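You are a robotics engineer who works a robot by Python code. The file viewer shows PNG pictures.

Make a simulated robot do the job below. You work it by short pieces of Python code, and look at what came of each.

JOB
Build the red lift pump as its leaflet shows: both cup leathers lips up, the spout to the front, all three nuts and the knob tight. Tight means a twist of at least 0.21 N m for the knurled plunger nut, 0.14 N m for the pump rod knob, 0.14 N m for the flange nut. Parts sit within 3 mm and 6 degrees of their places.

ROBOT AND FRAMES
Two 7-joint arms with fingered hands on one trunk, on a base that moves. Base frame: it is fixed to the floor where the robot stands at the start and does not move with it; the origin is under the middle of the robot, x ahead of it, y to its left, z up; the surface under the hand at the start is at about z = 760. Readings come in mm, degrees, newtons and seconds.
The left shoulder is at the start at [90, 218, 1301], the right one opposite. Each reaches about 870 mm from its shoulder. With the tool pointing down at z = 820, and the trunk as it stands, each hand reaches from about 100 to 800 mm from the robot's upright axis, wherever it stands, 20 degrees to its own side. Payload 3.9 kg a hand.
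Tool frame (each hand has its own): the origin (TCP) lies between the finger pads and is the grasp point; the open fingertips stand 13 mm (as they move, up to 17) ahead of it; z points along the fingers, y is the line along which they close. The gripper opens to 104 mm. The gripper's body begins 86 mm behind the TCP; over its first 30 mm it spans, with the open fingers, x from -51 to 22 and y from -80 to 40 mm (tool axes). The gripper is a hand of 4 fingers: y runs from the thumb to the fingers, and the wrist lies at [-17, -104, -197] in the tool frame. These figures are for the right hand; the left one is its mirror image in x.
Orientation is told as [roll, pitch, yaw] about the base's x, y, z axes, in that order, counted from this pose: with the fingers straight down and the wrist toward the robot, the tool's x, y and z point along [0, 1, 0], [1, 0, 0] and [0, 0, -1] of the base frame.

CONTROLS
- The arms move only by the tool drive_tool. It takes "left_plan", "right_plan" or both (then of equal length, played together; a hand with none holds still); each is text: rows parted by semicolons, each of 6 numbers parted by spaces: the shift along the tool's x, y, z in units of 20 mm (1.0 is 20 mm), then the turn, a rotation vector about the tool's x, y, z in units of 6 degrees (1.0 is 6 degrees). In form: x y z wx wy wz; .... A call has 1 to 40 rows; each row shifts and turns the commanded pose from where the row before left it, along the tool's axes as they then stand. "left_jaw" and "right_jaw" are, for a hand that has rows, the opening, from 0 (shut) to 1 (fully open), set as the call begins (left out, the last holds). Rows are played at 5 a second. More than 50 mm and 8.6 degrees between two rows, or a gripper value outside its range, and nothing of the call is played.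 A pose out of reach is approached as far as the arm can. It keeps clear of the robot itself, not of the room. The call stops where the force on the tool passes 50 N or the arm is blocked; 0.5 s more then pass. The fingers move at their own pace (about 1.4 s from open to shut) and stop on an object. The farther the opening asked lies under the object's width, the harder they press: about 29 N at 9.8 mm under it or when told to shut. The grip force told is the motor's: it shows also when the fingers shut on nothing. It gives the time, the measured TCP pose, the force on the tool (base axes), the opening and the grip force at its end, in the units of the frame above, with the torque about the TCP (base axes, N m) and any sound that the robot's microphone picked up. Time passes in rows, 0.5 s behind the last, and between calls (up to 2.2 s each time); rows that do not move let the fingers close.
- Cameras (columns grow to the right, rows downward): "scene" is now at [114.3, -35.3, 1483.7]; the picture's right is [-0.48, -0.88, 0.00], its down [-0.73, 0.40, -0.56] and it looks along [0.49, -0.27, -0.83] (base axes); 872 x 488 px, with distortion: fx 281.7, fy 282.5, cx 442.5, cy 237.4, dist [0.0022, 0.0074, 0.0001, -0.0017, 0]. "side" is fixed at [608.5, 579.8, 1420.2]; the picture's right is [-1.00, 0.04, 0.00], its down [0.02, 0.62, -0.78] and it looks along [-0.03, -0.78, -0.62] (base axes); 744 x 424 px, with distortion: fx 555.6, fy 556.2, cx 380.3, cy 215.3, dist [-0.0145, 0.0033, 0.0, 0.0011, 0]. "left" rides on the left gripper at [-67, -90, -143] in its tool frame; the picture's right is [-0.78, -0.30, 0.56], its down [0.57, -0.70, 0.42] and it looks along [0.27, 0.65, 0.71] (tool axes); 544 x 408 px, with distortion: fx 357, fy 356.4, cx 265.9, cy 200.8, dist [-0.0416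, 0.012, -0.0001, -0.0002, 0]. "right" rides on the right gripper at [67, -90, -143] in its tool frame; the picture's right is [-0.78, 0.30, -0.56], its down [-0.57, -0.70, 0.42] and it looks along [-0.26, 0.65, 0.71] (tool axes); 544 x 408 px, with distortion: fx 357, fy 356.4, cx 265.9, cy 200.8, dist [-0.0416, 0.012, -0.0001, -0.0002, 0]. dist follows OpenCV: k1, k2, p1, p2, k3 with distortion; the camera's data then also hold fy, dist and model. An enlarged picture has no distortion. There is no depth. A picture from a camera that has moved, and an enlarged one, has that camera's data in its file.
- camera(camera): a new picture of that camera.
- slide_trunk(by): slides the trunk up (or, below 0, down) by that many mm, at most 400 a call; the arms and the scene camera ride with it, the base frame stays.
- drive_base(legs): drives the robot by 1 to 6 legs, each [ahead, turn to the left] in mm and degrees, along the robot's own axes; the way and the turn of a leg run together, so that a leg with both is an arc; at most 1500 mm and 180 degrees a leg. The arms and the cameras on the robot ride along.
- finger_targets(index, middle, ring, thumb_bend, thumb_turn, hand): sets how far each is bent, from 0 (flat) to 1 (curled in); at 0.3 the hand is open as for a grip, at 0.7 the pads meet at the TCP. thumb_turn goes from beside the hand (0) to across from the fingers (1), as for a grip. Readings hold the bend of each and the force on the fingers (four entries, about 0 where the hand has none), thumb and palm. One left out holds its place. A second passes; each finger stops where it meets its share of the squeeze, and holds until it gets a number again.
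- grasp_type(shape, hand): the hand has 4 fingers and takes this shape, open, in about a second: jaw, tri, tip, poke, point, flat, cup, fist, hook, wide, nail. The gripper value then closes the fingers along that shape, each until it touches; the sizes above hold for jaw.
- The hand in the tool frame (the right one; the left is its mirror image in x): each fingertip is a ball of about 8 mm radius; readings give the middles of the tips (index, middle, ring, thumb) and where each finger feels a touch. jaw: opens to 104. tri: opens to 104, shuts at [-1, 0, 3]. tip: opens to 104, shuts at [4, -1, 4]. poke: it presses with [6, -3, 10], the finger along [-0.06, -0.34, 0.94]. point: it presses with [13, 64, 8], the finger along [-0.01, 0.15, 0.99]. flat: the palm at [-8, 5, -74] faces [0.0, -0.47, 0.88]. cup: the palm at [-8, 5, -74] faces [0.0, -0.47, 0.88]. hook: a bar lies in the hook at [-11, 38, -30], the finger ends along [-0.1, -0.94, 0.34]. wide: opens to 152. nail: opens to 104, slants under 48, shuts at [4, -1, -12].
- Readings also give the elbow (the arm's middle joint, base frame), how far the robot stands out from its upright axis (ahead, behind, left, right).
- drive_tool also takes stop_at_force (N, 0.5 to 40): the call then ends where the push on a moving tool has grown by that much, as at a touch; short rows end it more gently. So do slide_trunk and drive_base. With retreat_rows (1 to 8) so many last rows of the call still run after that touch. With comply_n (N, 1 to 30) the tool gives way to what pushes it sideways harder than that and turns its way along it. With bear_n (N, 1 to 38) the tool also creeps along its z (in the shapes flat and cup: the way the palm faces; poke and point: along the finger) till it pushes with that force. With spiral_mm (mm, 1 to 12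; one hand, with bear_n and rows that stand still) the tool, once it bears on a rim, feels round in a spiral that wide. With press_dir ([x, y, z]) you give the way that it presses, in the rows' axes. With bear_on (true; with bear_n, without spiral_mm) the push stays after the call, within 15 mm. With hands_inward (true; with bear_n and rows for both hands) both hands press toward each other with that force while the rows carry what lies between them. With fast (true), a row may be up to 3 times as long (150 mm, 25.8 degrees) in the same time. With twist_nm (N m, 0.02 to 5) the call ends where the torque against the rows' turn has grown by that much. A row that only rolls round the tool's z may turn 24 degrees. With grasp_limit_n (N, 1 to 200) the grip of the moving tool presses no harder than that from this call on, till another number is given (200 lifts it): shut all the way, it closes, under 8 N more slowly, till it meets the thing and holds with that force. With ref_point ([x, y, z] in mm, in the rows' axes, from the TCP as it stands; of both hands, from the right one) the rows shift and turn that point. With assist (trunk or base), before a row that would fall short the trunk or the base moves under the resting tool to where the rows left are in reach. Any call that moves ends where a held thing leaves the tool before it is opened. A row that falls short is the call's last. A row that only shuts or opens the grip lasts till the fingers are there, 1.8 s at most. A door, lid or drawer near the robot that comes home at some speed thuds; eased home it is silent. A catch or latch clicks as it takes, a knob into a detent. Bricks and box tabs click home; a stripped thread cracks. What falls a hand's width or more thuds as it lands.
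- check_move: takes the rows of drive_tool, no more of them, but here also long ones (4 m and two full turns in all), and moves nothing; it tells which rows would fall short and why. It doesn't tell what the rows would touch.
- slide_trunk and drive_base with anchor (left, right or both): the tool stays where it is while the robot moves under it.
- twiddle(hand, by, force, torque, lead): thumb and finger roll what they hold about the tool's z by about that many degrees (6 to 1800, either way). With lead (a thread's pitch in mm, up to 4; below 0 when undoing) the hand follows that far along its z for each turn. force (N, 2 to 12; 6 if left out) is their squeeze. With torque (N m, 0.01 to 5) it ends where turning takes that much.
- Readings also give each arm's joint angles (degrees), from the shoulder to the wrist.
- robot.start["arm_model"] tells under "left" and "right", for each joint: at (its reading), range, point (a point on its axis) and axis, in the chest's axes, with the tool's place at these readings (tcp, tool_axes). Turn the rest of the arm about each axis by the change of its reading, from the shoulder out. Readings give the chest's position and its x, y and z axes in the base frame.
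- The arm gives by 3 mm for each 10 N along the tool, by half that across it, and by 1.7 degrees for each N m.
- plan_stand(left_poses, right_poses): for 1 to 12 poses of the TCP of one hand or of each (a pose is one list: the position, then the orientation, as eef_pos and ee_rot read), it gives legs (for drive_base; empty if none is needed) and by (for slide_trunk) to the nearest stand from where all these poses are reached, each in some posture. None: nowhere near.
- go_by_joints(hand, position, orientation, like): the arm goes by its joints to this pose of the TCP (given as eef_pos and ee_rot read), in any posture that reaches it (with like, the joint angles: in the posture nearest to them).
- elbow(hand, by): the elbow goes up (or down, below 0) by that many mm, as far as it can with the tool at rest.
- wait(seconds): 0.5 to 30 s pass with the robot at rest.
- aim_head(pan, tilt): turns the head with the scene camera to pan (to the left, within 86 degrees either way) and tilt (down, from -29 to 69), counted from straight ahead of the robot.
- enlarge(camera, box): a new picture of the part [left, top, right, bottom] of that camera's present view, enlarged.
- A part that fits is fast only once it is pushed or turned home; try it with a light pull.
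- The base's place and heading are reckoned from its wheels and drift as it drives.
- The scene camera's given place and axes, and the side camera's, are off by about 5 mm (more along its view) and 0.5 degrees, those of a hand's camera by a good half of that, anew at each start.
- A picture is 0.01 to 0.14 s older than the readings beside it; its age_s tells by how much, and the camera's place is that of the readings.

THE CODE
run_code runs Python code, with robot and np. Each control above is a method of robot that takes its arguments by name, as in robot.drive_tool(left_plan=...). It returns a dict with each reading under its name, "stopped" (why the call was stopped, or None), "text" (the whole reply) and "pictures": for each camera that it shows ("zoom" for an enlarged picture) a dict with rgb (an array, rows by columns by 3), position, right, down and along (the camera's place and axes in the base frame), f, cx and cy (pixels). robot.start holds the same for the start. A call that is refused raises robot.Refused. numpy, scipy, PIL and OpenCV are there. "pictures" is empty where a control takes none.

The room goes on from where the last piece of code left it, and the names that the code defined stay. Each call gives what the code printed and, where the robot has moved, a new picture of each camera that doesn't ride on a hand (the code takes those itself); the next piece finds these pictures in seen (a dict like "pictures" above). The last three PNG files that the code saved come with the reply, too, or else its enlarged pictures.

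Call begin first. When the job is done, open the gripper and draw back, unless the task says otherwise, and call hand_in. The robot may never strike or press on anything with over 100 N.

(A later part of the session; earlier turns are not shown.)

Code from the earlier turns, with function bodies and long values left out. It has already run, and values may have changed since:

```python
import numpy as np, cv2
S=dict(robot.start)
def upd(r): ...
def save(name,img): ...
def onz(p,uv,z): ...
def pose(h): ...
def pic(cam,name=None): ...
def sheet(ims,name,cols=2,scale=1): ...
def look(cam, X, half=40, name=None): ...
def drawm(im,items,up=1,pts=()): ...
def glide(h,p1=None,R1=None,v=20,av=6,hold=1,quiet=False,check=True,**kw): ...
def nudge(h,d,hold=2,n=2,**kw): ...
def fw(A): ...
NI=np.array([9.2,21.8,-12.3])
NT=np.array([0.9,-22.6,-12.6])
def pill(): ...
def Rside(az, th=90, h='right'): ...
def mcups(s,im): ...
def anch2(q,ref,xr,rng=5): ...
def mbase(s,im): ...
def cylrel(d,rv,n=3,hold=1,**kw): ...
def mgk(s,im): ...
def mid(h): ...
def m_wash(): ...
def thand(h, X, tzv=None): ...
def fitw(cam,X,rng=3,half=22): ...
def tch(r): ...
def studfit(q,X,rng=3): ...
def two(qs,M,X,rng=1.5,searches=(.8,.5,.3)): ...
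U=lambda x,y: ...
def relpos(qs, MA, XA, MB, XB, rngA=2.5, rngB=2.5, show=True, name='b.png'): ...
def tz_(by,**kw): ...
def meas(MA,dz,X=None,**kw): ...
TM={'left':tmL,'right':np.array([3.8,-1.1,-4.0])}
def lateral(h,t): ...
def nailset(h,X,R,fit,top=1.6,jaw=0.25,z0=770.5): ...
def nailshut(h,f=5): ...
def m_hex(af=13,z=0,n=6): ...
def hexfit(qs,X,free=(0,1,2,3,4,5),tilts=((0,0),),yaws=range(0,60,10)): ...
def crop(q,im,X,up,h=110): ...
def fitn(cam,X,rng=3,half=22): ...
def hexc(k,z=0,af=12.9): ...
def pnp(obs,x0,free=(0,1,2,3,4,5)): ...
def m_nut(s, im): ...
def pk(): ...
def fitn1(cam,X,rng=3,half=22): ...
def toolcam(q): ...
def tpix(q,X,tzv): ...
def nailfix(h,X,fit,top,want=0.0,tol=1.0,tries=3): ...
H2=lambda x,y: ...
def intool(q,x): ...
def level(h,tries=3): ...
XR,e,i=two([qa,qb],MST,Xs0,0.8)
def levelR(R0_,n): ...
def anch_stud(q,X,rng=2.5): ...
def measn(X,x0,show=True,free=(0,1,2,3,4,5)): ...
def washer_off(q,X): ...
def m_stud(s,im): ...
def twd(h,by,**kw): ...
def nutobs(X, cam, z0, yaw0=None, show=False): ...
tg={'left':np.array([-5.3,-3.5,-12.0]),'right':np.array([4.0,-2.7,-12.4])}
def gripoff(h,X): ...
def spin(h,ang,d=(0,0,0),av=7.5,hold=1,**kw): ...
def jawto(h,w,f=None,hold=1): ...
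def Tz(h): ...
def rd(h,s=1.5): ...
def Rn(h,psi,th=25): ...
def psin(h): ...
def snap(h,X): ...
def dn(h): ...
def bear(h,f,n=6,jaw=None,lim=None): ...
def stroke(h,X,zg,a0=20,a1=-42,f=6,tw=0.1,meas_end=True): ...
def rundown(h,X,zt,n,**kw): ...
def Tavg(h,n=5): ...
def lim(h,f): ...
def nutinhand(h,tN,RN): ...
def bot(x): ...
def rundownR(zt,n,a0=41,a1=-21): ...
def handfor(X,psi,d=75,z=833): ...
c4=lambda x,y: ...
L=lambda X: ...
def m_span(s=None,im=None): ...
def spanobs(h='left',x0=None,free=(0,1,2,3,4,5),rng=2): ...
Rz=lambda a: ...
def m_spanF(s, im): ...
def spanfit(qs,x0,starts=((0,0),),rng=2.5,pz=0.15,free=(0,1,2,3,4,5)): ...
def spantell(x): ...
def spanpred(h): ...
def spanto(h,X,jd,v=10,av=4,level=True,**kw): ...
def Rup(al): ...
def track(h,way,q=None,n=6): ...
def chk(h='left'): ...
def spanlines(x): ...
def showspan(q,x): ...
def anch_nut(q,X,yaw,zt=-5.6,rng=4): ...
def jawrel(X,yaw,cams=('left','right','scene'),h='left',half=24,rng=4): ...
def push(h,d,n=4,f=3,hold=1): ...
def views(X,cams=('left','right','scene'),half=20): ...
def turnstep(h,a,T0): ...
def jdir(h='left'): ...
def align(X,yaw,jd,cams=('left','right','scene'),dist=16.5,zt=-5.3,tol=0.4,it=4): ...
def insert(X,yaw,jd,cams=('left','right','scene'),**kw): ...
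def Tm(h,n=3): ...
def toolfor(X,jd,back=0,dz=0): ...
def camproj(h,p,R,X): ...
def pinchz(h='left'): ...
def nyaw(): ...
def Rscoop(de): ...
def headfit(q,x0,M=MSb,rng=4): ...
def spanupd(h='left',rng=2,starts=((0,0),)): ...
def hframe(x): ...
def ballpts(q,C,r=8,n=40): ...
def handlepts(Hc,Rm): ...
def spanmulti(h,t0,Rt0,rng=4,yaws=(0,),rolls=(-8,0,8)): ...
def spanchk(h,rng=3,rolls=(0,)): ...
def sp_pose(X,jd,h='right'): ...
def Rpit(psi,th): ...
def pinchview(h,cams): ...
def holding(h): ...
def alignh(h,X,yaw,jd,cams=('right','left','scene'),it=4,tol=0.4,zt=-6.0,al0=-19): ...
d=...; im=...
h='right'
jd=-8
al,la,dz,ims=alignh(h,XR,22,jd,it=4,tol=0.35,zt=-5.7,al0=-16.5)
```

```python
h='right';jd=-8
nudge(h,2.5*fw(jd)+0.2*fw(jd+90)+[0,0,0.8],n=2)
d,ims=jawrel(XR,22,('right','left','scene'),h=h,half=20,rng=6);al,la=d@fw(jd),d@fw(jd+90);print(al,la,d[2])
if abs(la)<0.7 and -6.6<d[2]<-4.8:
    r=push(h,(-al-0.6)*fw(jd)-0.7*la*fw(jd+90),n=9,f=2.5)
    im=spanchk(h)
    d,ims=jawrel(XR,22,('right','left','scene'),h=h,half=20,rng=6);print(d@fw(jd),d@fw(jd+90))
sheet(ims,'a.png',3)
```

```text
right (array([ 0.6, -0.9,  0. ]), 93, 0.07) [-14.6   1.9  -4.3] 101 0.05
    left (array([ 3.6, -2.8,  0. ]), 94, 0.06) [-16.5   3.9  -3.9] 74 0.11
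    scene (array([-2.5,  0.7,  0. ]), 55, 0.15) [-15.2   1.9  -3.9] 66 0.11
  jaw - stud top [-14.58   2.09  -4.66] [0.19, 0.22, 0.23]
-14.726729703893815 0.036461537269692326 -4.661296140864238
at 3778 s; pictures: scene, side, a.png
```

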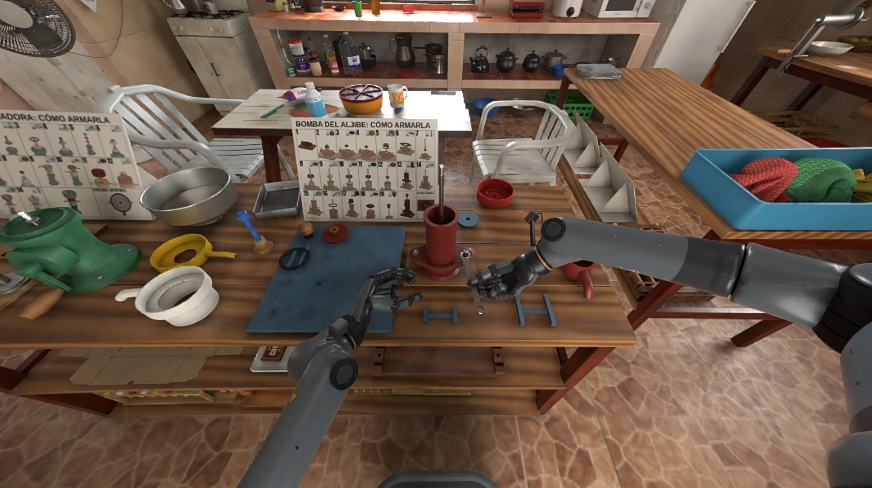

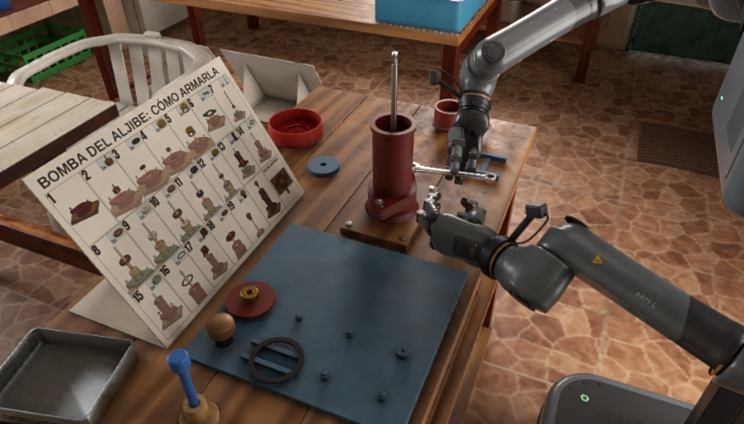

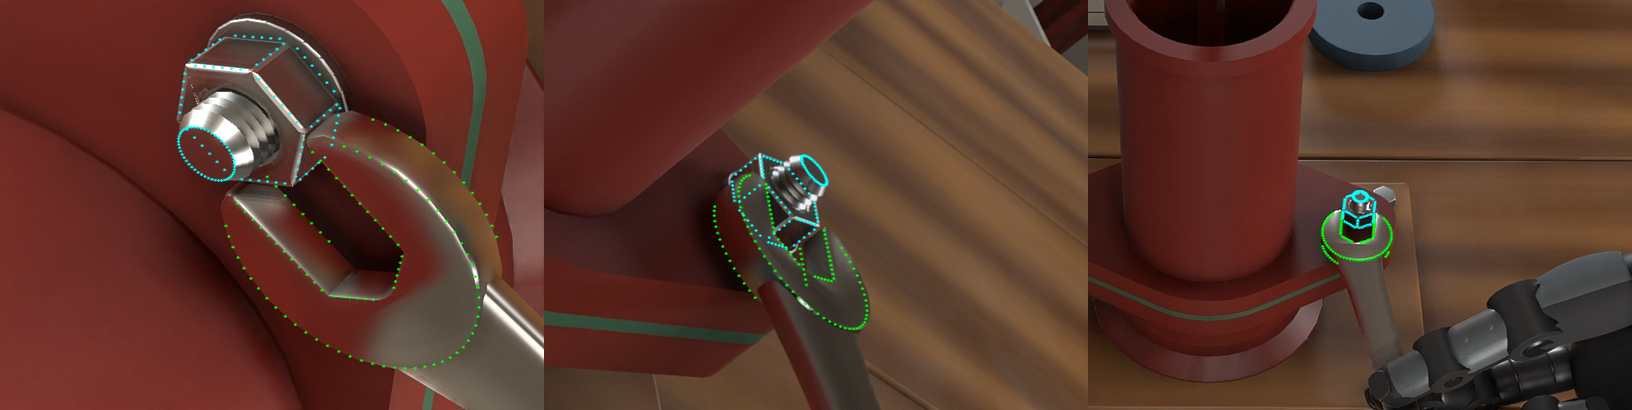

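```python
h='right';jd=-8
r=push(h,(-al-0.6)*fw(jd)+[0,0,-1.2],n=9,f=2.5)
im=spanchk(h)
d,ims=jawrel(XR,22,('right','left','scene'),h=h,half=20,rng=6);print(d@fw(jd),d@fw(jd+90))
sheet(ims,'a.png',3)
```

```text
right p [519.8 -79.  832.1] rpy [ 22.   82.3 -57.3] F [ 0.4  0.3 -1.1] T [-0.03 -0.01  0.01] w 2.1 gf 12.4 ff [6.7, 4.2, 0.1, 0.0, 10.1, 0.1] stop: stopped in row 8 (right hand): the force on the tool changed by as much as was asked; the commanded pose now lies on the row's line, as far along as the tool got
[97] head in tool [82.9  1.2 -4.6] 97 0.05
   handle dir [ 1.    0.03 -0.02] normal [ 0.03 -0.99 -0.13] handle middle at pinch [-0.   1.3 -2.7]
    [6.7, 4.2, 0.1, 0.0, 10.1, 0.1] ['right_touch: [[7.6, 3.1, 3.0], [-11.1, 3.0, 3.0], -, [0.5, -0.8, 3.3]]'] w 2.1
    right (array([ 0.7, -0.6,  0. ]), 90, 0.08) [-6.6  1.  -5. ] 93 0.06
    left (array([ 3.7, -2.9,  0. ]), 76, 0.07) [-8.9  3.  -3.9] 69 0.14
    scene (array([-2.6,  0.6,  0. ]), 60, 0.13) [-7.4  0.9 -3.9] 70 0.15
  jaw - stud top [-6.53  0.89 -4.94] [0.09, 0.13, 0.14]
-6.5947288460698905 -0.031336197691559604
at 3780 s; pictures: scene, side, a.png
```

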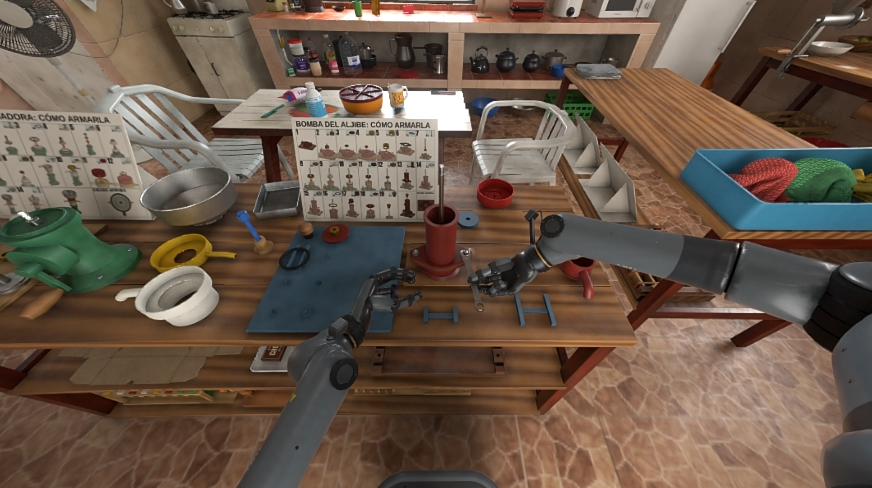

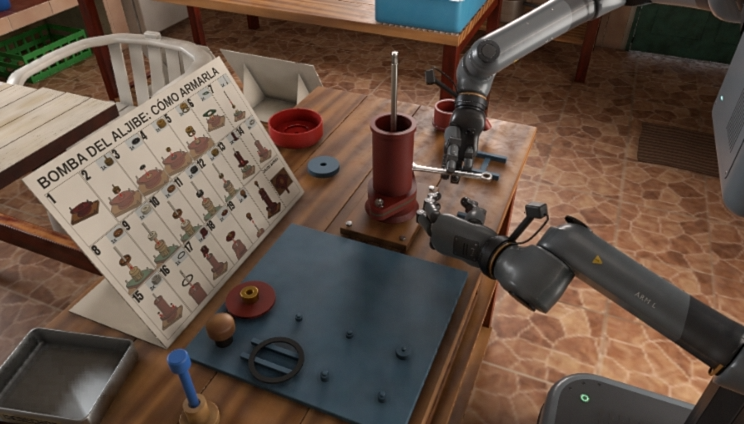

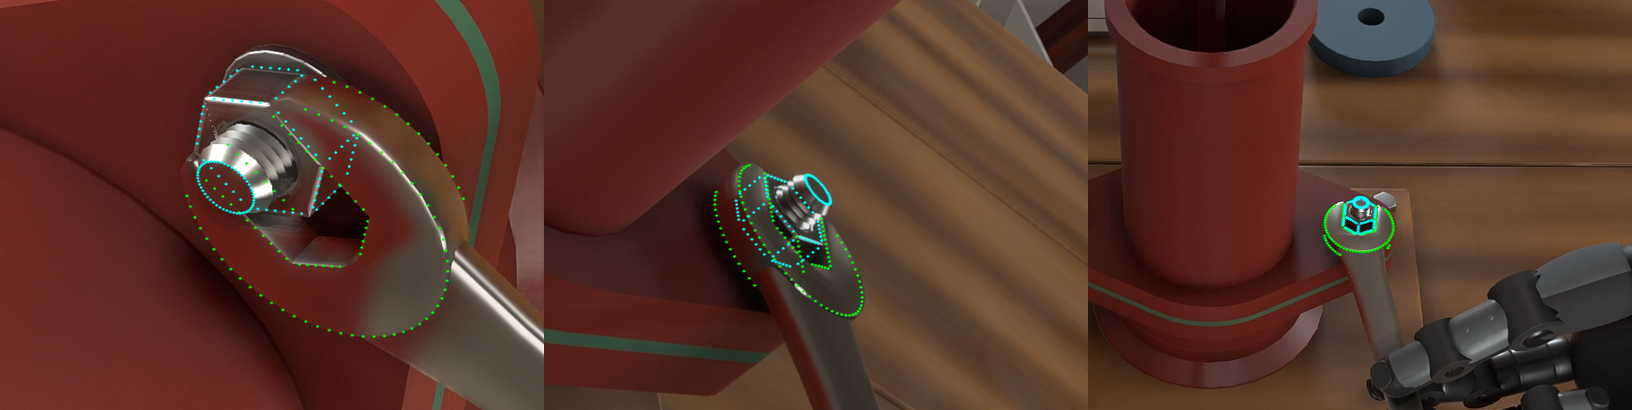

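```python
h='right';jd=-8
nudge(h,[0,0,-1.3],n=2)
d,ims=jawrel(XR,22,('right','left','scene'),h=h,half=20,rng=6);al=d@fw(jd);print(al,d@fw(jd+90),d[2])
r=push(h,(-al-0.6)*fw(jd)+[0,0,np.clip(-6.1-d[2],-1,0.5)],n=6,f=3)
im=spanchk(h)
d,ims=jawrel(XR,22,('right','left','scene'),h=h,half=20,rng=6);print(d@fw(jd),d@fw(jd+90))
sheet(ims,'a.png',3)
```

```text
right (array([ 0.7, -0.6,  0. ]), 92, 0.07) [-6.7  1.6 -5.5] 87 0.05
    left (array([ 3.7, -2.8,  0. ]), 74, 0.07) [-8.   2.2 -4.4] 67 0.13
    scene (array([-2.5,  0.5,  0. ]), 64, 0.13) [-7.   0.8 -4.4] 60 0.13
  jaw - stud top [-6.58  0.85 -4.97] [0.1, 0.16, 0.16]
-6.635579646733681 -0.07209683726890873 -4.9688380269798245
right p [524.2 -81.2 829.2] rpy [ 22.1  82.3 -57.2] F [-2.2  0.8  0.7] T [ 0.04 -0.01  0.04] w 2.5 gf 11.5 ff [6.2, 3.9, 0.1, 0.0, 9.8, 0.1] stop: None
[94] head in tool [82.8 -0.1 -5.2] 94 0.04
   handle dir [ 1.    0.02 -0.06] normal [ 0.01 -0.99 -0.12] handle middle at pinch [0.1 0.9 0.2]
    [6.2, 3.9, 0.1, 0.0, 9.8, 0.1] ['right_touch: [[8.3, 3.3, 3.5], [-10.5, 3.1, 3.0], -, [1.0, -0.4, 3.4]]'] w 2.5
    right (array([ 0.8, -1.1,  0. ]), 87, 0.07) [-1.9  0.4 -6.3] 88 0.05
    left (array([ 3.7, -2.8,  0. ]), 86, 0.08) [-3.7  1.9 -5.4] 60 0.17
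    scene (array([-2.5,  0.7,  0. ]), 59, 0.13) [-2.5  0.1 -5.4] 51 0.17
  jaw - stud top [-1.81  0.22 -6.19] [0.11, 0.17, 0.18]
-1.8246712066856334 -0.03335224984458539
at 3783 s; pictures: scene, side, a.png
```

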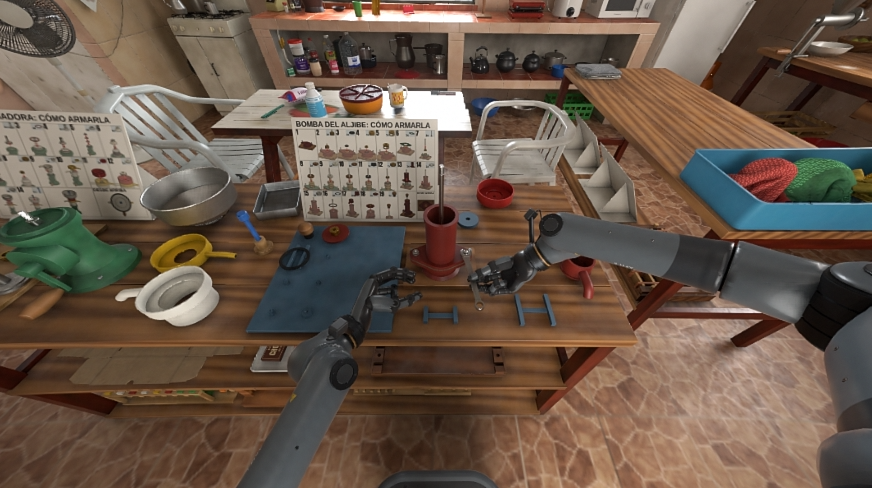

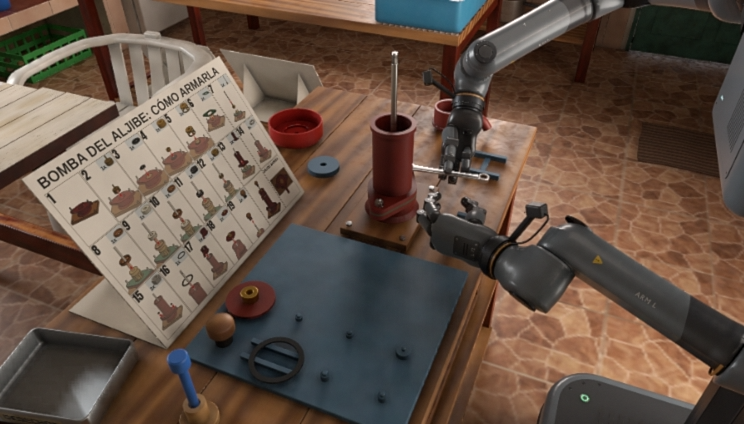

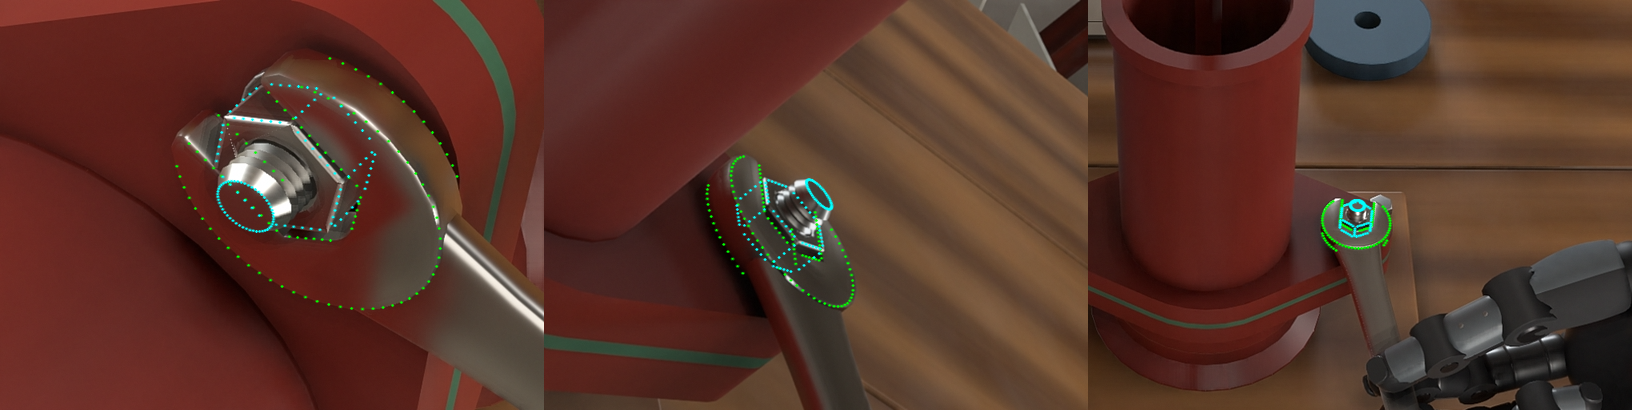

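```python
h='right';ims=[]
p,R=pose(h);tg[h]=R.T@(XR+[0.8,-1.1,-6.2]-p);print(tg[h],Tm(h))
for k in range(4):
    T=turnstep(h,-6 if k<3 else -4,0);ims.append(spanchk(h));print(S['right_joint angles'])
    if abs(T)>0.33 or not holding(h) or S.get('stopped'): break
sheet(ims+[look('scene',XR,40)['rgb'][40:450,164:708],look('left',XR,30)['rgb']],'a.png',3)
```

```text
[83.83  0.68 -4.27] (np.float64(-0.01514358218310811), array([-1.76,  0.18, -0.49]))
jaw -13.6 head [605.1 -71.6 834.4] T 0.051 F [-1.7 -0.6 -0.5] [6.8, 3.9, 0.0, 0.0, 10.2, 0.0] 
[98] head in tool [82.8  0.6 -4.1] 98 0.05
   handle dir [ 1.    0.03 -0.04] normal [ 0.02 -0.99 -0.13] handle middle at pinch [ 0.   0.9 -0.4]
    [6.8, 3.9, 0.0, 0.0, 10.2, 0.0] ['right_touch: [[8.1, 2.6, 3.0], [-10.7, 3.5, 3.0], -, [-0.5, -0.7, 2.8]]'] w 2.2
[55.8, 65.8, -75.8, 102.6, 122.7, -42.1, 106.5]
jaw -18.3 head [606.6 -69.2 833.3] T 0.138 F [-1.9 -1.3 -0.3] [6.9, 4.1, 0.0, 0.0, 10.3, 0.1] 
[97] head in tool [82.7  0.4 -4.9] 97 0.04
   handle dir [ 1.    0.03 -0.05] normal [ 0.02 -0.99 -0.13] handle middle at pinch [ 0.1  1.  -0.6]
    [6.9, 4.1, 0.0, 0.0, 10.3, 0.1] ['right_touch: [[8.3, 3.2, 2.8], [-11.0, 3.0, 2.5], -, [-0.1, -1.5, 3.4]]'] w 2.3
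[57.0, 67.3, -79.3, 107.7, 117.7, -34.0, 116.1]
jaw -24.9 head [606.2 -70.  834.4] T 0.113 F [-0.  -1.5 -1. ] [6.2, 4.5, 0.0, 0.0, 9.9, 0.0] 
[95] head in tool [82.7  0.4 -4.5] 95 0.04
   handle dir [ 1.    0.03 -0.04] normal [ 0.02 -0.99 -0.13] handle middle at pinch [ 0.   1.  -0.8]
    [6.2, 4.5, 0.0, 0.0, 9.9, 0.0] ['right_touch: [[8.1, 3.5, 3.3], [-10.3, 2.7, 2.9], -, [-0.6, -1.1, 3.0]]'] w 2.0
[60.0, 68.4, -85.3, 112.8, 108.8, -24.9, 129.9]
jaw -28.7 head [605.7 -70.3 834.5] T 0.133 F [-0.3 -1.6 -0.3] [5.8, 4.3, 0.0, 0.1, 9.6, 0.1] 
[92] head in tool [82.9  0.2 -5. ] 92 0.05
   handle dir [ 1.    0.03 -0.05] normal [ 0.02 -0.99 -0.13] handle middle at pinch [ 0.1  0.6 -0.8]
    [5.8, 4.3, 0.0, 0.1, 9.6, 0.1] ['right_touch: [[7.8, 2.8, 2.6], [-11.2, 3.0, 1.9], -, [1.3, -1.8, 1.7]]'] w 3.5
[63.2, 68.5, -91.3, 115.7, 98.3, -18.5, 143.4]
at 3794 s; pictures: scene, side, a.png
```

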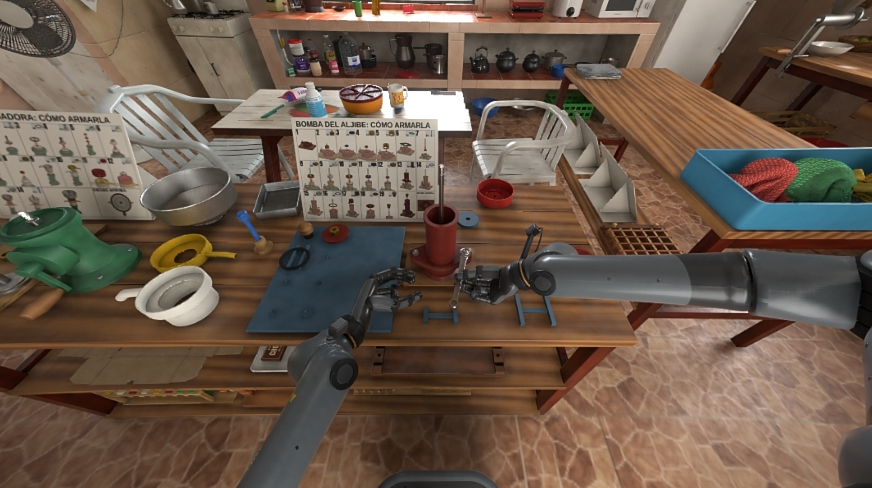

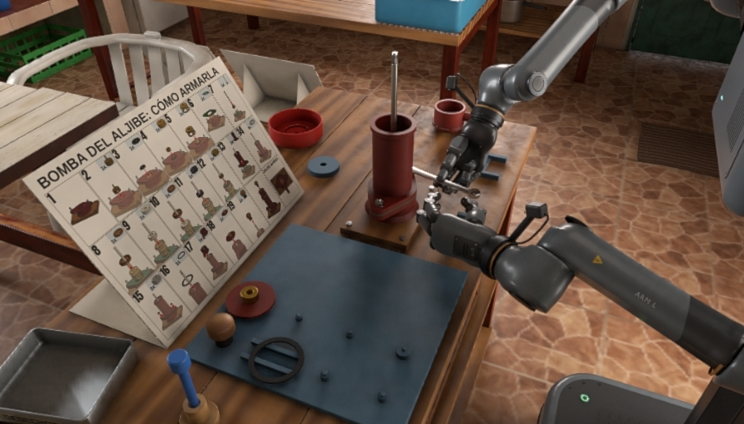

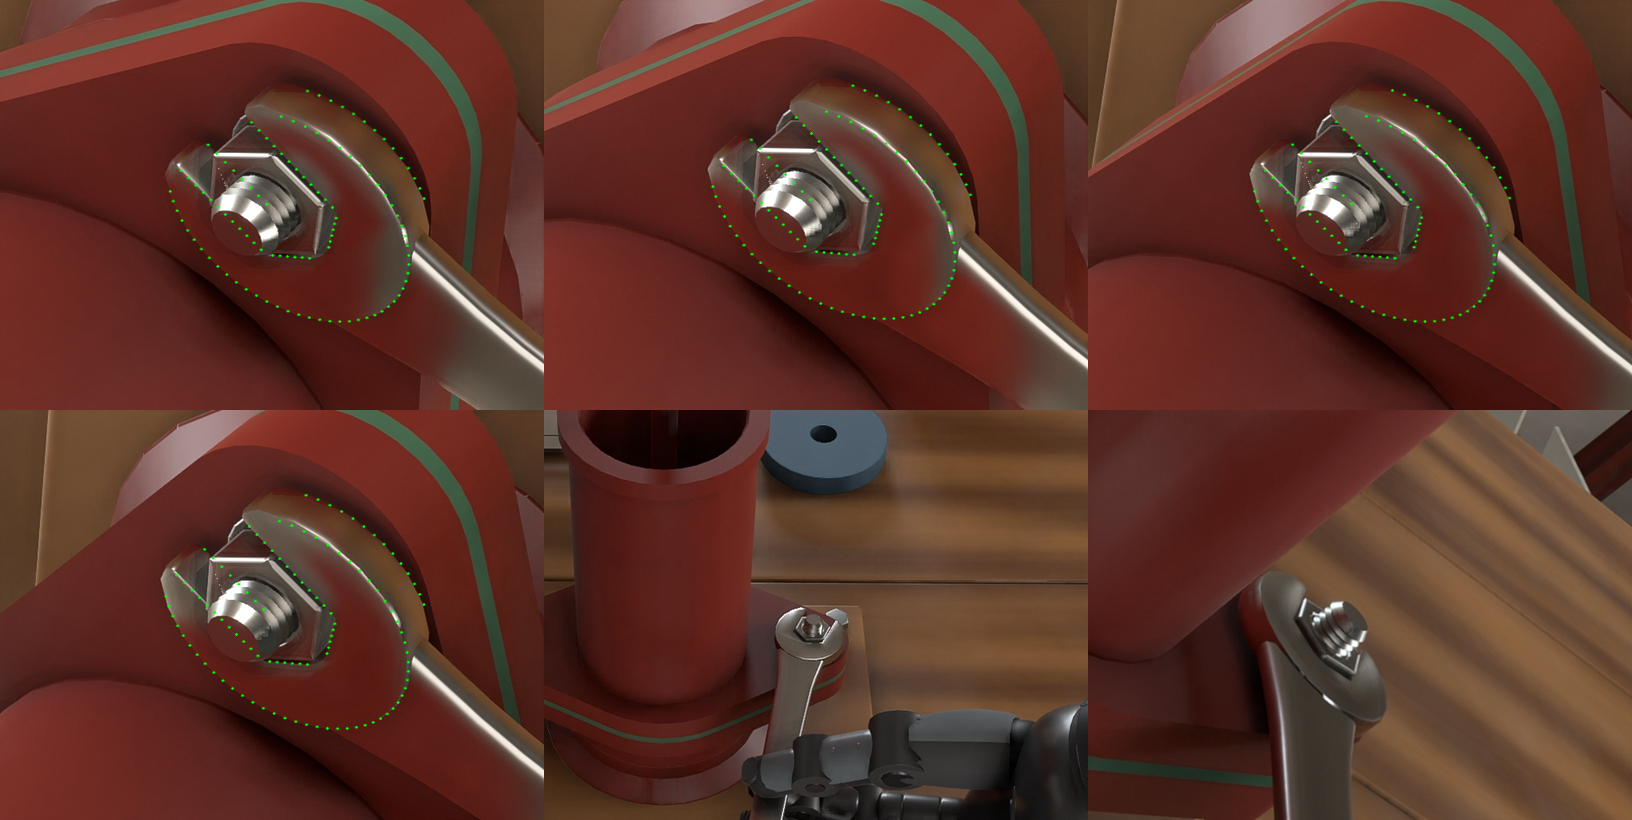

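```python
h='right';ims=[]
T=turnstep(h,-4,0);ims.append(spanchk(h));print(S['right_joint angles'])
T=turnstep(h,3.5,0);ims.append(spanchk(h));print(S['right_joint angles'])
jd=jdir(h);print(jd)
r=push(h,-22*fw(jd),n=9,f=4);ims.append(spanchk(h))
def nutyaw(X,y0,cams=('right','left')):
    out=[]
    for c in cams:
        q0=look(c,X,16);best=[]
        for y in y0+np.arange(-6,6.1,1.5):
            q=anch_nut(q0,X,y,rng=5);best.append((q['fit'][1],-q['fit'][2],y,q))
        b=max(best,key=lambda t:t[:2]);print(c,[(t[2],t[0]) for t in best]);out.append(drawm(b[3],[(b[3]['M'],X)]))
    return out
ims+=nutyaw(XR,0)
sheet(ims,'a.png',3)
```

```text
jaw -33.1 head [606.3 -68.9 834. ] T 0.131 F [-1.5 -1.3 -0.7] [5.8, 4.6, 0.0, 0.0, 9.6, 0.1] 
[92] head in tool [82.6  0.  -5.4] 92 0.05
   handle dir [ 1.    0.03 -0.04] normal [ 0.02 -0.99 -0.13] handle middle at pinch [ 0.   0.4 -1.6]
    [5.8, 4.6, 0.0, 0.0, 9.6, 0.1] ['right_touch: [[7.7, 2.9, 3.0], [-11.0, 2.2, 2.7], -, [0.0, -1.6, 3.9]]'] w 3.2
[65.4, 68.2, -97.2, 117.9, 79.0, -13.0, 164.8]
jaw -29.5 head [605.8 -70.1 833.8] T 0.008 F [-0.6 -0.1 -0.6] [5.7, 4.4, 0.1, 0.1, 9.4, 0.1] 
[85] head in tool [82.6 -0.6 -6.2] 85 0.05
   handle dir [ 1.    0.03 -0.06] normal [ 0.02 -0.99 -0.11] handle middle at pinch [ 0.1 -0.5 -0.7]
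    [5.7, 4.4, 0.1, 0.1, 9.4, 0.1] ['right_touch: [[8.3, 3.3, 3.2], [-11.5, 3.2, 2.7], -, [0.7, -1.5, 3.0]]'] w 2.9
[66.1, 68.3, -94.6, 115.8, 99.0, -16.4, 144.2]
-30.726720618861812
right p [507.7 -36.6 830.2] rpy [ 20.9  82.5 -81.1] F [ 0.2  0.2 -0.3] T [-0.01  0.03 -0.02] w 0.0 gf 11.5 ff [0.1, 0.1, 0.1, 0.0, 0.0, 0.0] stop: stopped in row 10 (right hand): the held thing left the tool; the commanded pose is now the measured one
[20] head in tool [82.  -0.3 -9.3] 20 0.07
   handle dir [ 0.98  0.15 -0.12] normal [ 0.14 -0.98 -0.12] handle middle at pinch [  1.2 -10.3   1.2]
    [0.1, 0.1, 0.1, 0.0, 0.0, 0.0] [] w 0.0
right [(np.float64(-6.0), 95), (np.float64(-4.5), 95), (np.float64(-3.0), 93), (np.float64(-1.5), 94), (np.float64(0.0), 93), (np.float64(1.5), 93), (np.float64(3.0), 95), (np.float64(4.5), 88), (np.float64(6.0), 89)]
left [(np.float64(-6.0), 82), (np.float64(-4.5), 76), (np.float64(-3.0), 87), (np.float64(-1.5), 91), (np.float64(0.0), 101), (np.float64(1.5), 96), (np.float64(3.0), 96), (np.float64(4.5), 95), (np.float64(6.0), 97)]
at 3801 s; pictures: scene, side, a.png
```

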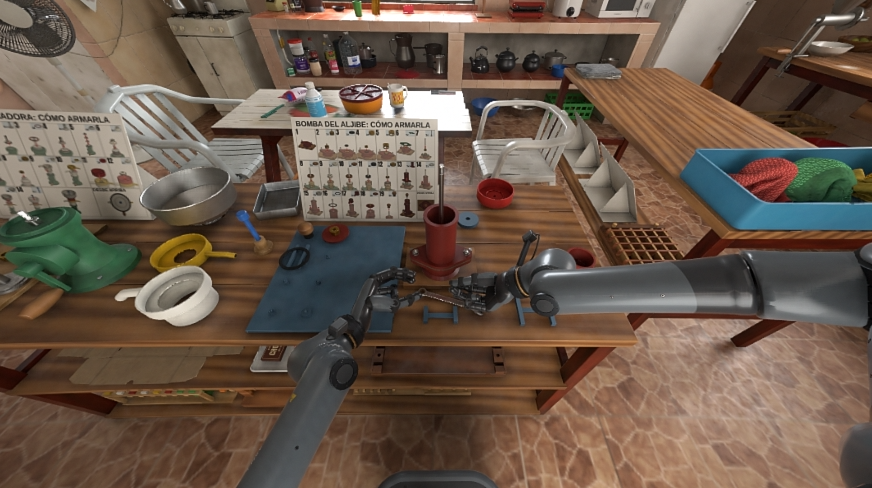

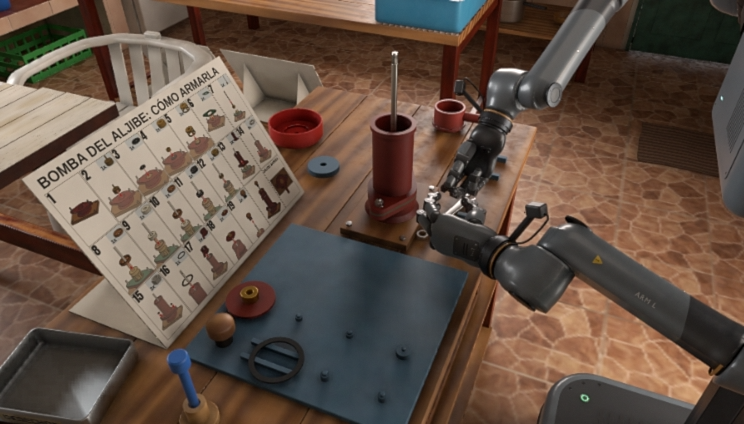

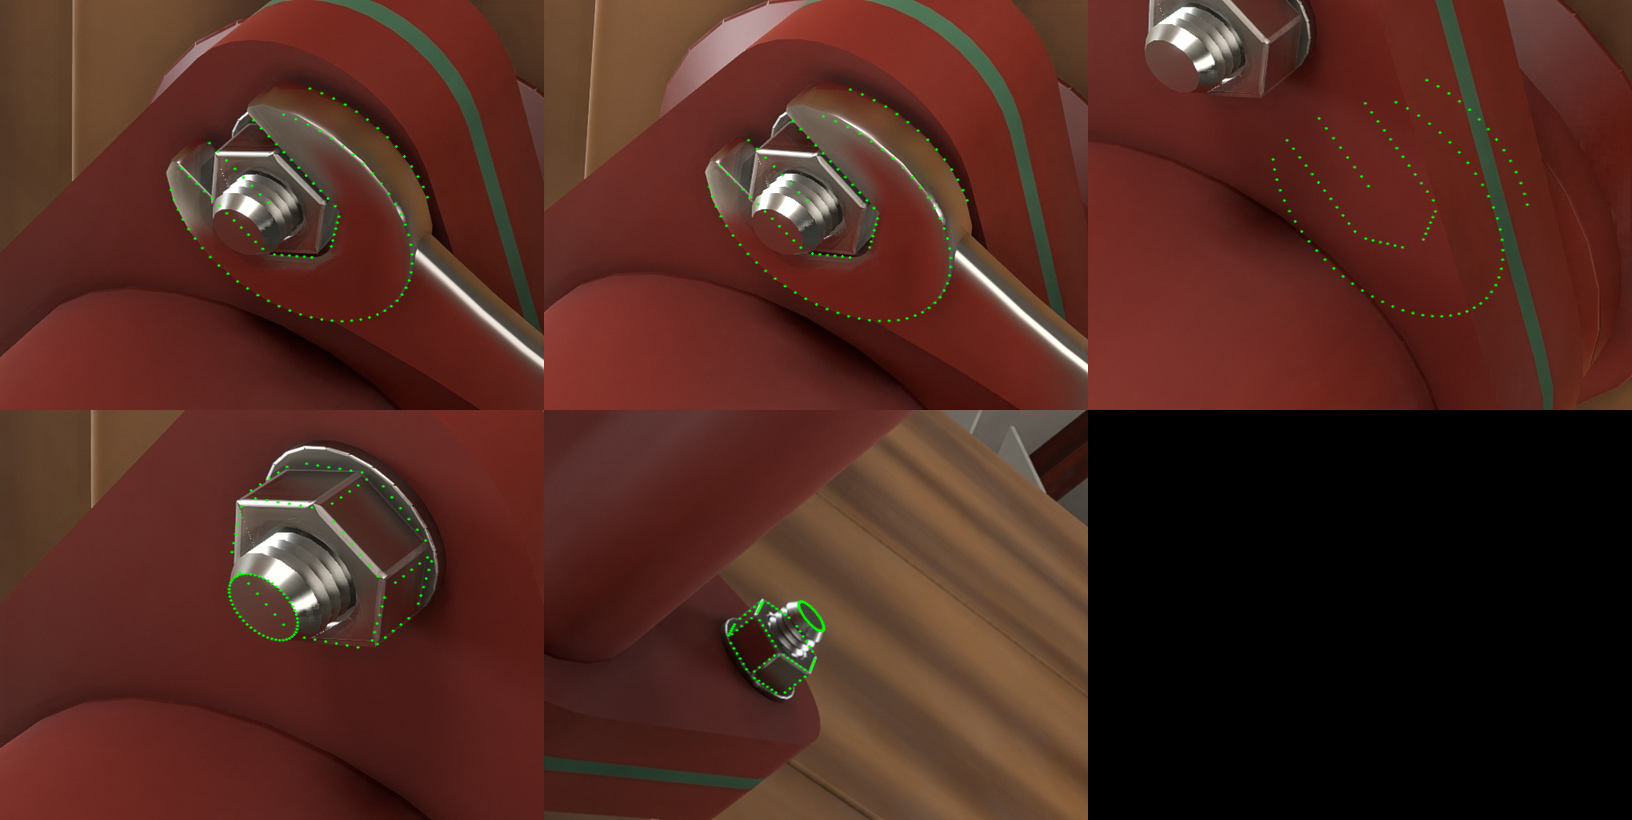

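```python
h='right';print(S['right_joint angles']);print(r['text'][:1500])
jawto(h,0.25,5)
tz_(50)
p,R=pose(h);glide(h,[490,-150,890],Rz(20)@R,v=12);print(S['right_joint angles'])
p,R=pose('left');glide('left',p+[0,60,0],v=12)
X=np.array([520,0,768.])
a=look('scene',X,75);b=look('right',X,85);c=look('side',X,85)
sheet([a['rgb'],b['rgb'],c['rgb'],pic('left')['rgb']],'a.png',2)
```

```text
[67.0, 68.7, -98.7, 119.8, 85.7, -13.1, 156.9]
clock: 3800.7
left_eef_pos: [460.3, -145.0, 862.9]
left_ee_rot: [-79.9, 0.0, -4.1]
left_contact_force: [1.0, 0.7, 0.6]
left_torque: [0.0, 0.01, -0.01]
left_gripper_width: 30.7
left_finger_force: 0.1
left_shape: tri
left_bend: [0.58, 0.58, 0.95, 0.6, 1.0]
left_finger forces: [0.0, 0.0, 0.0, 0.1, 0.0, 0.2]
left_fingertips: [[-8.4, 24.3, 3.8], [11.1, 24.0, 4.2], [30.3, -7.0, -54.9], [-0.8, -24.9, 3.8]]
left_joint angles: [-23.5, 14.2, -23.3, 125.5, 40.4, -20.6, 48.1]
left_elbow: [89.3, 268.6, 896.6]
right_eef_pos: [448.9, -239.9, 830.2]
right_ee_rot: [20.9, 82.5, -105.1]
right_contact_force: [0.3, 0.1, -0.3]
right_torque: [0.0, 0.03, -0.02]
right_gripper_width: 0.0
right_finger_force: 11.5
right_shape: tri
right_bend: [0.7, 0.71, 0.95, 0.7, 1.0]
right_finger forces: [0.1, 0.1, 0.1, 0.0, 0.0, 0.0]
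right_fingertips: [[7.2, 4.3, 3.6], [-11.3, 4.7, 3.8], [-30.0, -7.7, -54.1], [0.5, -5.2, 3.7]]
right_joint angles: [67.0, 68.7, -98.7, 119.8, 85.7, -13.1, 156.9]
right_elbow: [68.9, -515.4, 1157.5]
right joints allow a turn about the tool's z of: [0.0, 0.0]
trunk travel left (down, up): [-617.0, 323.0]
robot x, y, heading: [0.1, 2.2, -24.0]
stands out: [555.0, 242.0, 341.0, 520.0]
chest position: [-0.4, 1.1, 1164.3]
chest axes: [[0.9145, -0.4046, -0.0001], [0.4046, 0.9145, 0.0], [0.0001, -0.0001, 1.0]]
head pan, tilt: [-0.1, 46.1]
stops so far: 4, the hardest at 91 N
stopped in row 10 (right hand): the held thing left the tool; the commanded pose is now the measured one
right p [ 490.8 -150.7  890.5] rpy [ 21.9  82.5 -60.1] F [-0.3  0.5 -0.4] T [ 0.02 -0.01  0.02] w 23.6 gf 0.0 ff [0.1, 0.0, 0.0, 0.0, 0.0, 0.0] stop: None
[52.6, 76.8, -74.2, 104.7, 132.2, -49.0, 92.4]
left p [480.9 115.2 914.4] rpy [-79.9   0.   19.9] F [ 0.5  0.  -1. ] T [0.01 0.03 0.01] w 30.7 gf 0.0 ff [0.1, 0.0, 0.0, 0.0, 0.0, 0.0] stop: None
at 3808 s; pictures: scene, side, a.png
```

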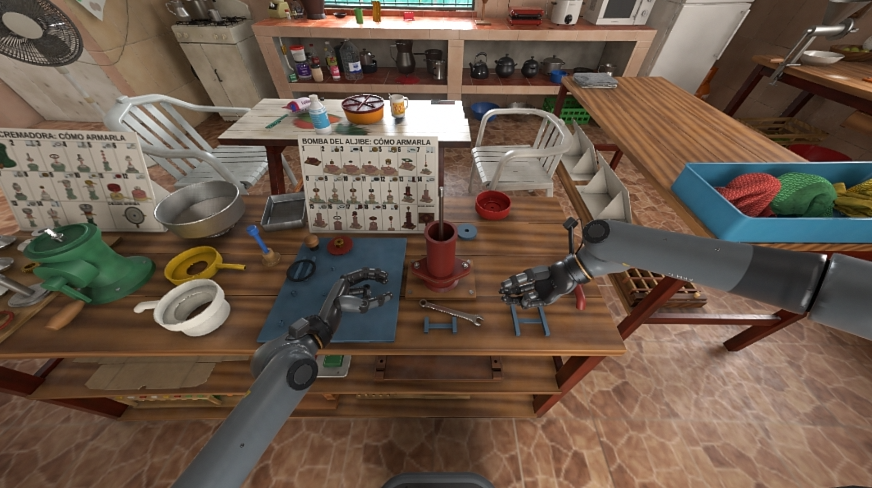

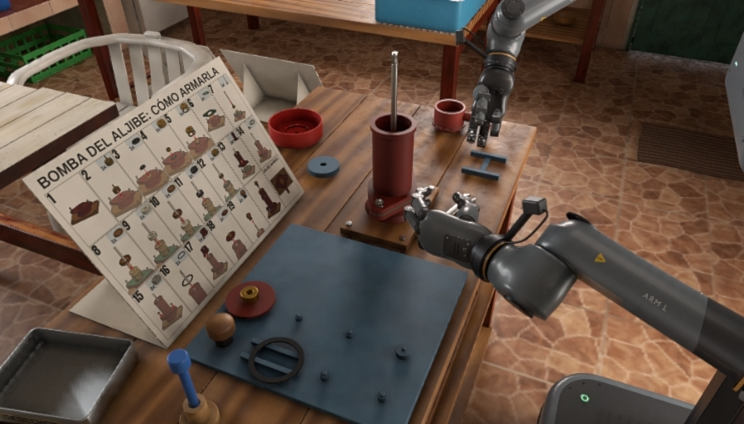

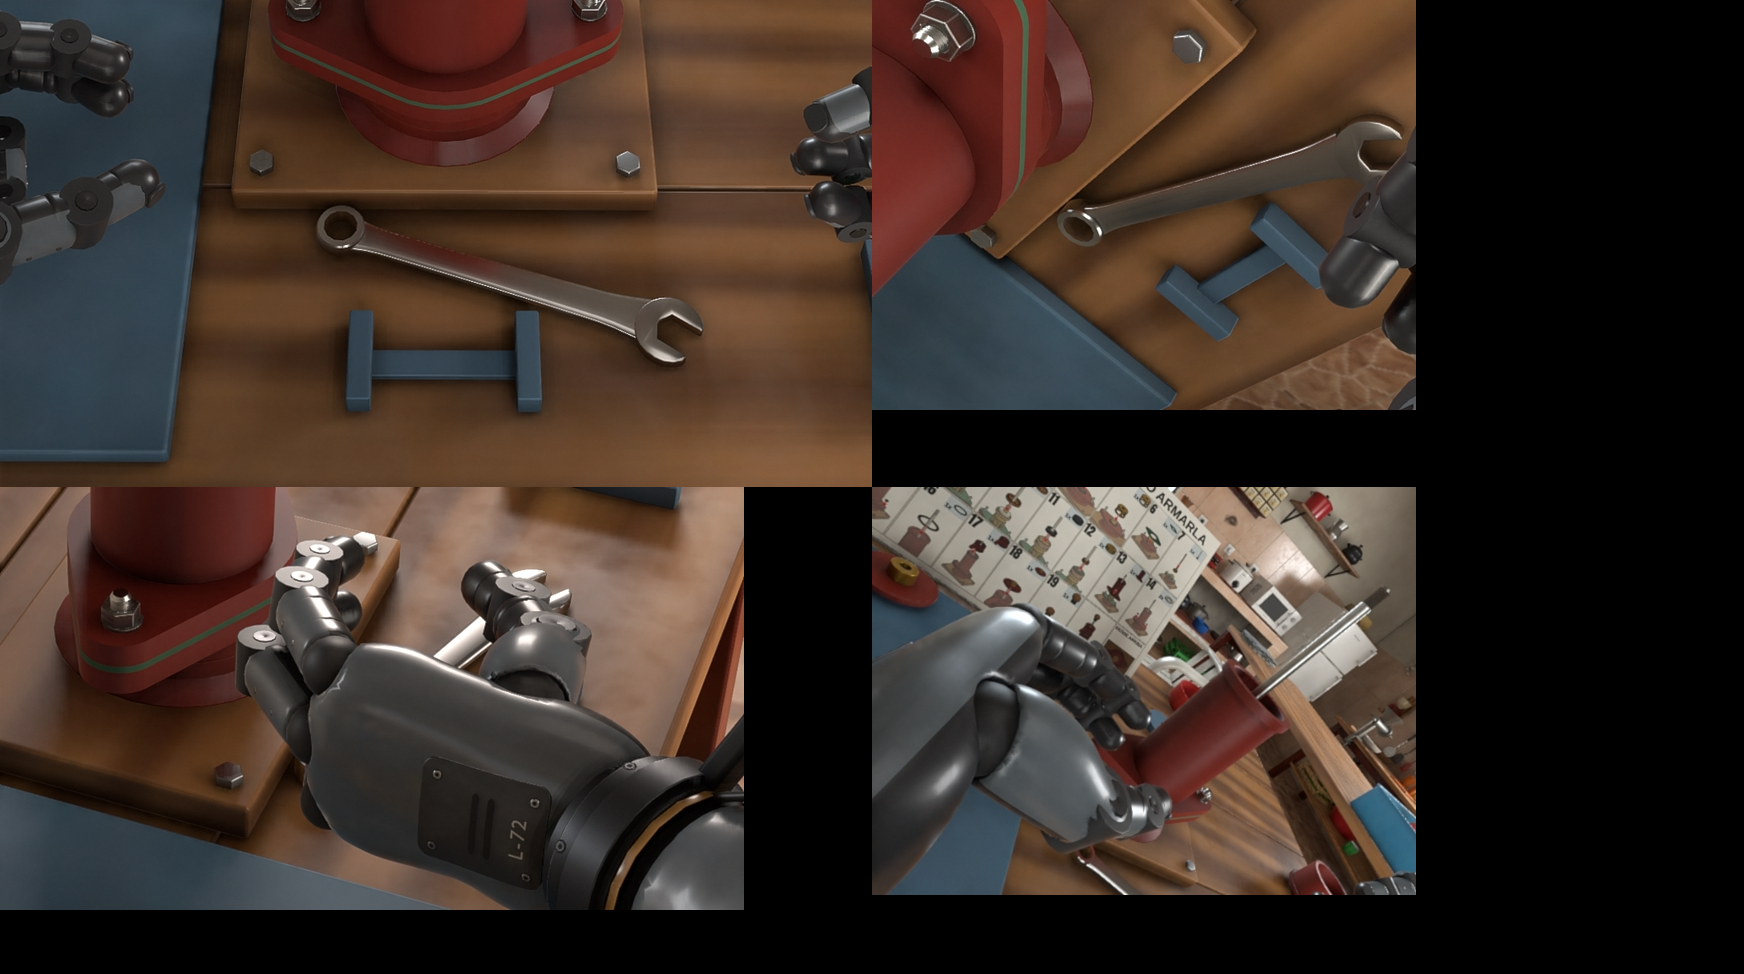

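```python
import types
fs=[k for k,v in globals().items() if isinstance(v,types.FunctionType)]
print(fs)
print(onz(a,(670,330),765),onz(a,(342,228),768.5))
```

```text
['rpy2R', 'R2rpy', 'upd', 'pose', 'rows_to', 'fmt', 'brief', 'save', 'zoom', 'camK', 'camR', 'ray', 'proj', 'onz', 'tri', 'conv', 'pic', 'move', 'views', 'grab', 'chest', 'fk_c', 'fk', 'ik', 'iksols', 'gj', 'ok', 'sheet', 'least_squares', 'map_coordinates', 'gaussian_filter', 'rectify', 'gray', 'corr', 'unpack', 'gposes', 'leafpts', 'res_leaf', 'fun', 'L', 'fix', 'rematch', 'calims', 'circ3', 'smooth', 'edges', 'eres', 'fitc', 'draw', 'gather', 'fun2', 'bad', 'go', 'look', 'tips', 'meas', 'locate', 'truepos', '_zoom0', 'rel', 'down', 'm_circ', 'm_line', 'm_flange', 'place', 'medges', 'fitm', 'drawm', 'anchor', 'hover', 'held', 'goheld', 'grads', 'coarse', 'm_cyl', 'mdl', 'm_sides', 'settle', 'find', 'md', 'approach', 'shut', 'sounds', 'm_disc', 'carry', 'servo', 'mw', 'insert', 'mc', 'leafpt', 'oncyl', 'mcage', 'mg', 'm_plate', 'align', 'mstack', 'ms', 'mstand', 'mpl', 'mpl2', 'rodtop_tool', 'twoview', 'mS', 'mB', 'm_cyl2', 'm_cylv', 'fs', 'm_cv', 'ball', 'tiptips', 'tiltR', 'mcup', 'tdes', 'rodxy', 'onrod', 'centre', 'leave', 'mwh', 'pick_tilt', 'to_rod', 'pose5', 'path', 'mwt', 'glide', 'glideheld', 'inhand', 'thread_on', 'mbk', 'mkn', 'turnrows', 'nutz', 'turn', 'dn', 'psi_of', 'swing', 'nutrel', 'stroke', 'unpinch', 'mcup2', 'mcagefoot', 'anchor_base', 'mstackall', 'stackfit', 'handpts', 'slow', 'F', 'nudge', 'palm', 'Tz', 'log', 'centre_nut', 'pinch', 'pieces', 'mplung', 'bot', 'inpl', 'mfull', 'both_rows', 'plpose', 'state', 'both', 'Ralong', 'Qa', 'lchk', 'walk', 'mk_', 'rodgrip', 'rodfit', 'rodoff', 'sep', 'mbody', 'foot', 'Rn', 'nutoff', 'nlog', 'ncentre', 'npress', 'nview', 'tipdots', 'bodyoff',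 'blog', 'nheight', 'nturn', 'relax', 'nstroke', 'lseat', 'rt', 'nopen', 'npinch', 'mb_', 'mfix', 'survey', 'lgrip', 'nrecover', 'ndir', 'rodtop', 'tl', 'bturn', 'rturn', 'Rtd', 'views3', 'mlow', 'lowoff', 'lcentre', 'tz', 'rawR', 'strip', 'norm8', 'strips', 'lcycle', 'mlowc', 'Rnut', 'lprep', 'rprep', 'good', 'ropen', 'upright', 'lv', 'ls', 'Rpress', 'glidept', 'fw', 'mball', 'mb', 'pv', 'plog', 'press', 'kphase', 'pturn', 'series', 'lim', 'ltest', 'pplace', 'frames', 'samp', 'pressz', 'curA', 'rotabout', 'balance', 'tq', 'Rnail', 'npsi', 'ncen', 'nlog2', 'lclose', 'touches', 'nrelease', 'nclaw', 'polar', 'nphase', 'rec', 'lstat', 'toh', 'npsi0', 'lcen', 'lrow', 'rrow', 'rto', 'rlim', 'rgo', 'tzs', 'pill', 'lto', 'lrow2', 'cagestep', 'Rside', 'grid', 'mcyl', 'crow', 'cfit', 'sethold', 'cylnow', 'cylto', 'mcups', 'relfit', 'coarse2', 'anch2', 'mbase', 'cylrel', 'mgk', 'mid', 'm_wash', 'thand', 'fitw', 'tch', 'studfit', 'two', 'U', 'm_stud', 'relpos', 'tz_', 'lateral', 'nailset', 'nailshut', 'm_hex', 'hexfit', 'crop', 'fitn', 'hexc', 'pnp', 'm_nut', 'pk', 'fitn1', 'toolcam', 'tpix', 'nailfix', 'H2', 'intool', 'level', 'levelR', 'anch_stud', 'measn', 'washer_off', '_ms', 'twd', 'nutobs', 'psin', 'gripoff', 'spin', 'jawto', 'rd', 'snap', 'bear', 'rundown', 'Tavg', 'nutinhand', 'rundownR', 'handfor', 'c4', 'm_span', 'spanobs', 'Rz', 'm_spanF', 'spanfit', 'spantell', 'spanpred', 'spanto', 'Rup', 'track', 'chk', 'spanlines', 'showspan', 'anch_nut', 'jawrel', 'push', 'Tm', 'turnstep', 'jdir', 'spanupd', 'toolfor', 'camproj', 'pinchz', 'nyaw', 'Rscoop', 'headfit', 'sp_pose', 'alignh', 'hframe', 'ballpts', 'handlepts', 'spanmulti', 'spanchk', 'Rpit', 'pinchview', 'holding', 'nutyaw']
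[479.71 -99.72 765.  ] [526.49  41.12 768.5 ]
at 3808 s; pictures: none, as the robot has not moved
```

```python
print(TM,NI,NT)
print([onz(a,uv,773).round(0) for uv in ((517,311),(539,311),(541,400),(349,311),(373,311))],onz(a,(657,190),773))
h='right'
glide(h,[490,-200,905],Rside(85,78,'right'),v=20,av=6);print(S['right_joint angles'])
glide(h,[520,-190,870],[0,0,35],v=20,av=6);print(S['right_joint angles'])
r=upd(robot.grasp_type(shape='nail',hand=h));jawto(h,0.25,5,hold=3);print(S['right_fingertips'],S['right_gripper_width'])
save('a.png',pic('right')['rgb'])
```

```text
{'left': array([-7.2, -3.1, -4. ]), 'right': array([ 4.8, -1.1, -4. ])} [  9.2  21.8 -12.3] [  0.9 -22.6 -12.6]
[array([484., -35., 773.]), array([484., -44., 773.]), array([445., -43., 773.]), array([484.,  36., 773.]), array([484.,  26., 773.])] [543.28 -98.94 773.  ]
right p [ 488.5 -199.7  906.2] rpy [77.9  0.4 -4.6] F [-0.5 -0.6 -1. ] T [-0.01 -0.05 -0.01] w 23.6 gf 0.0 ff [0.0, 0.1, 0.1, 0.0, 0.1, 0.0] stop: None
[-11.5, 58.9, -10.4, 110.4, 137.9, -27.8, -6.1]
right p [ 521.  -190.6  869.3] rpy [-0.4 -0.2 34.6] F [ 0.6 -0.1  0.5] T [-0.02  0.   -0.02] w 23.6 gf 0.0 ff [0.0, 0.0, 0.0, 0.1, 0.0, 0.1] stop: None
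[28.5, 73.8, -54.0, 122.7, 46.1, -41.9, 30.0]
[[8.4, 19.2, -12.2], [-11.2, -2.7, -45.7], [-30.0, -7.7, -54.1], [-0.2, -22.2, -13.4]] 25.4
at 3822 s; pictures: scene, side, a.png
```

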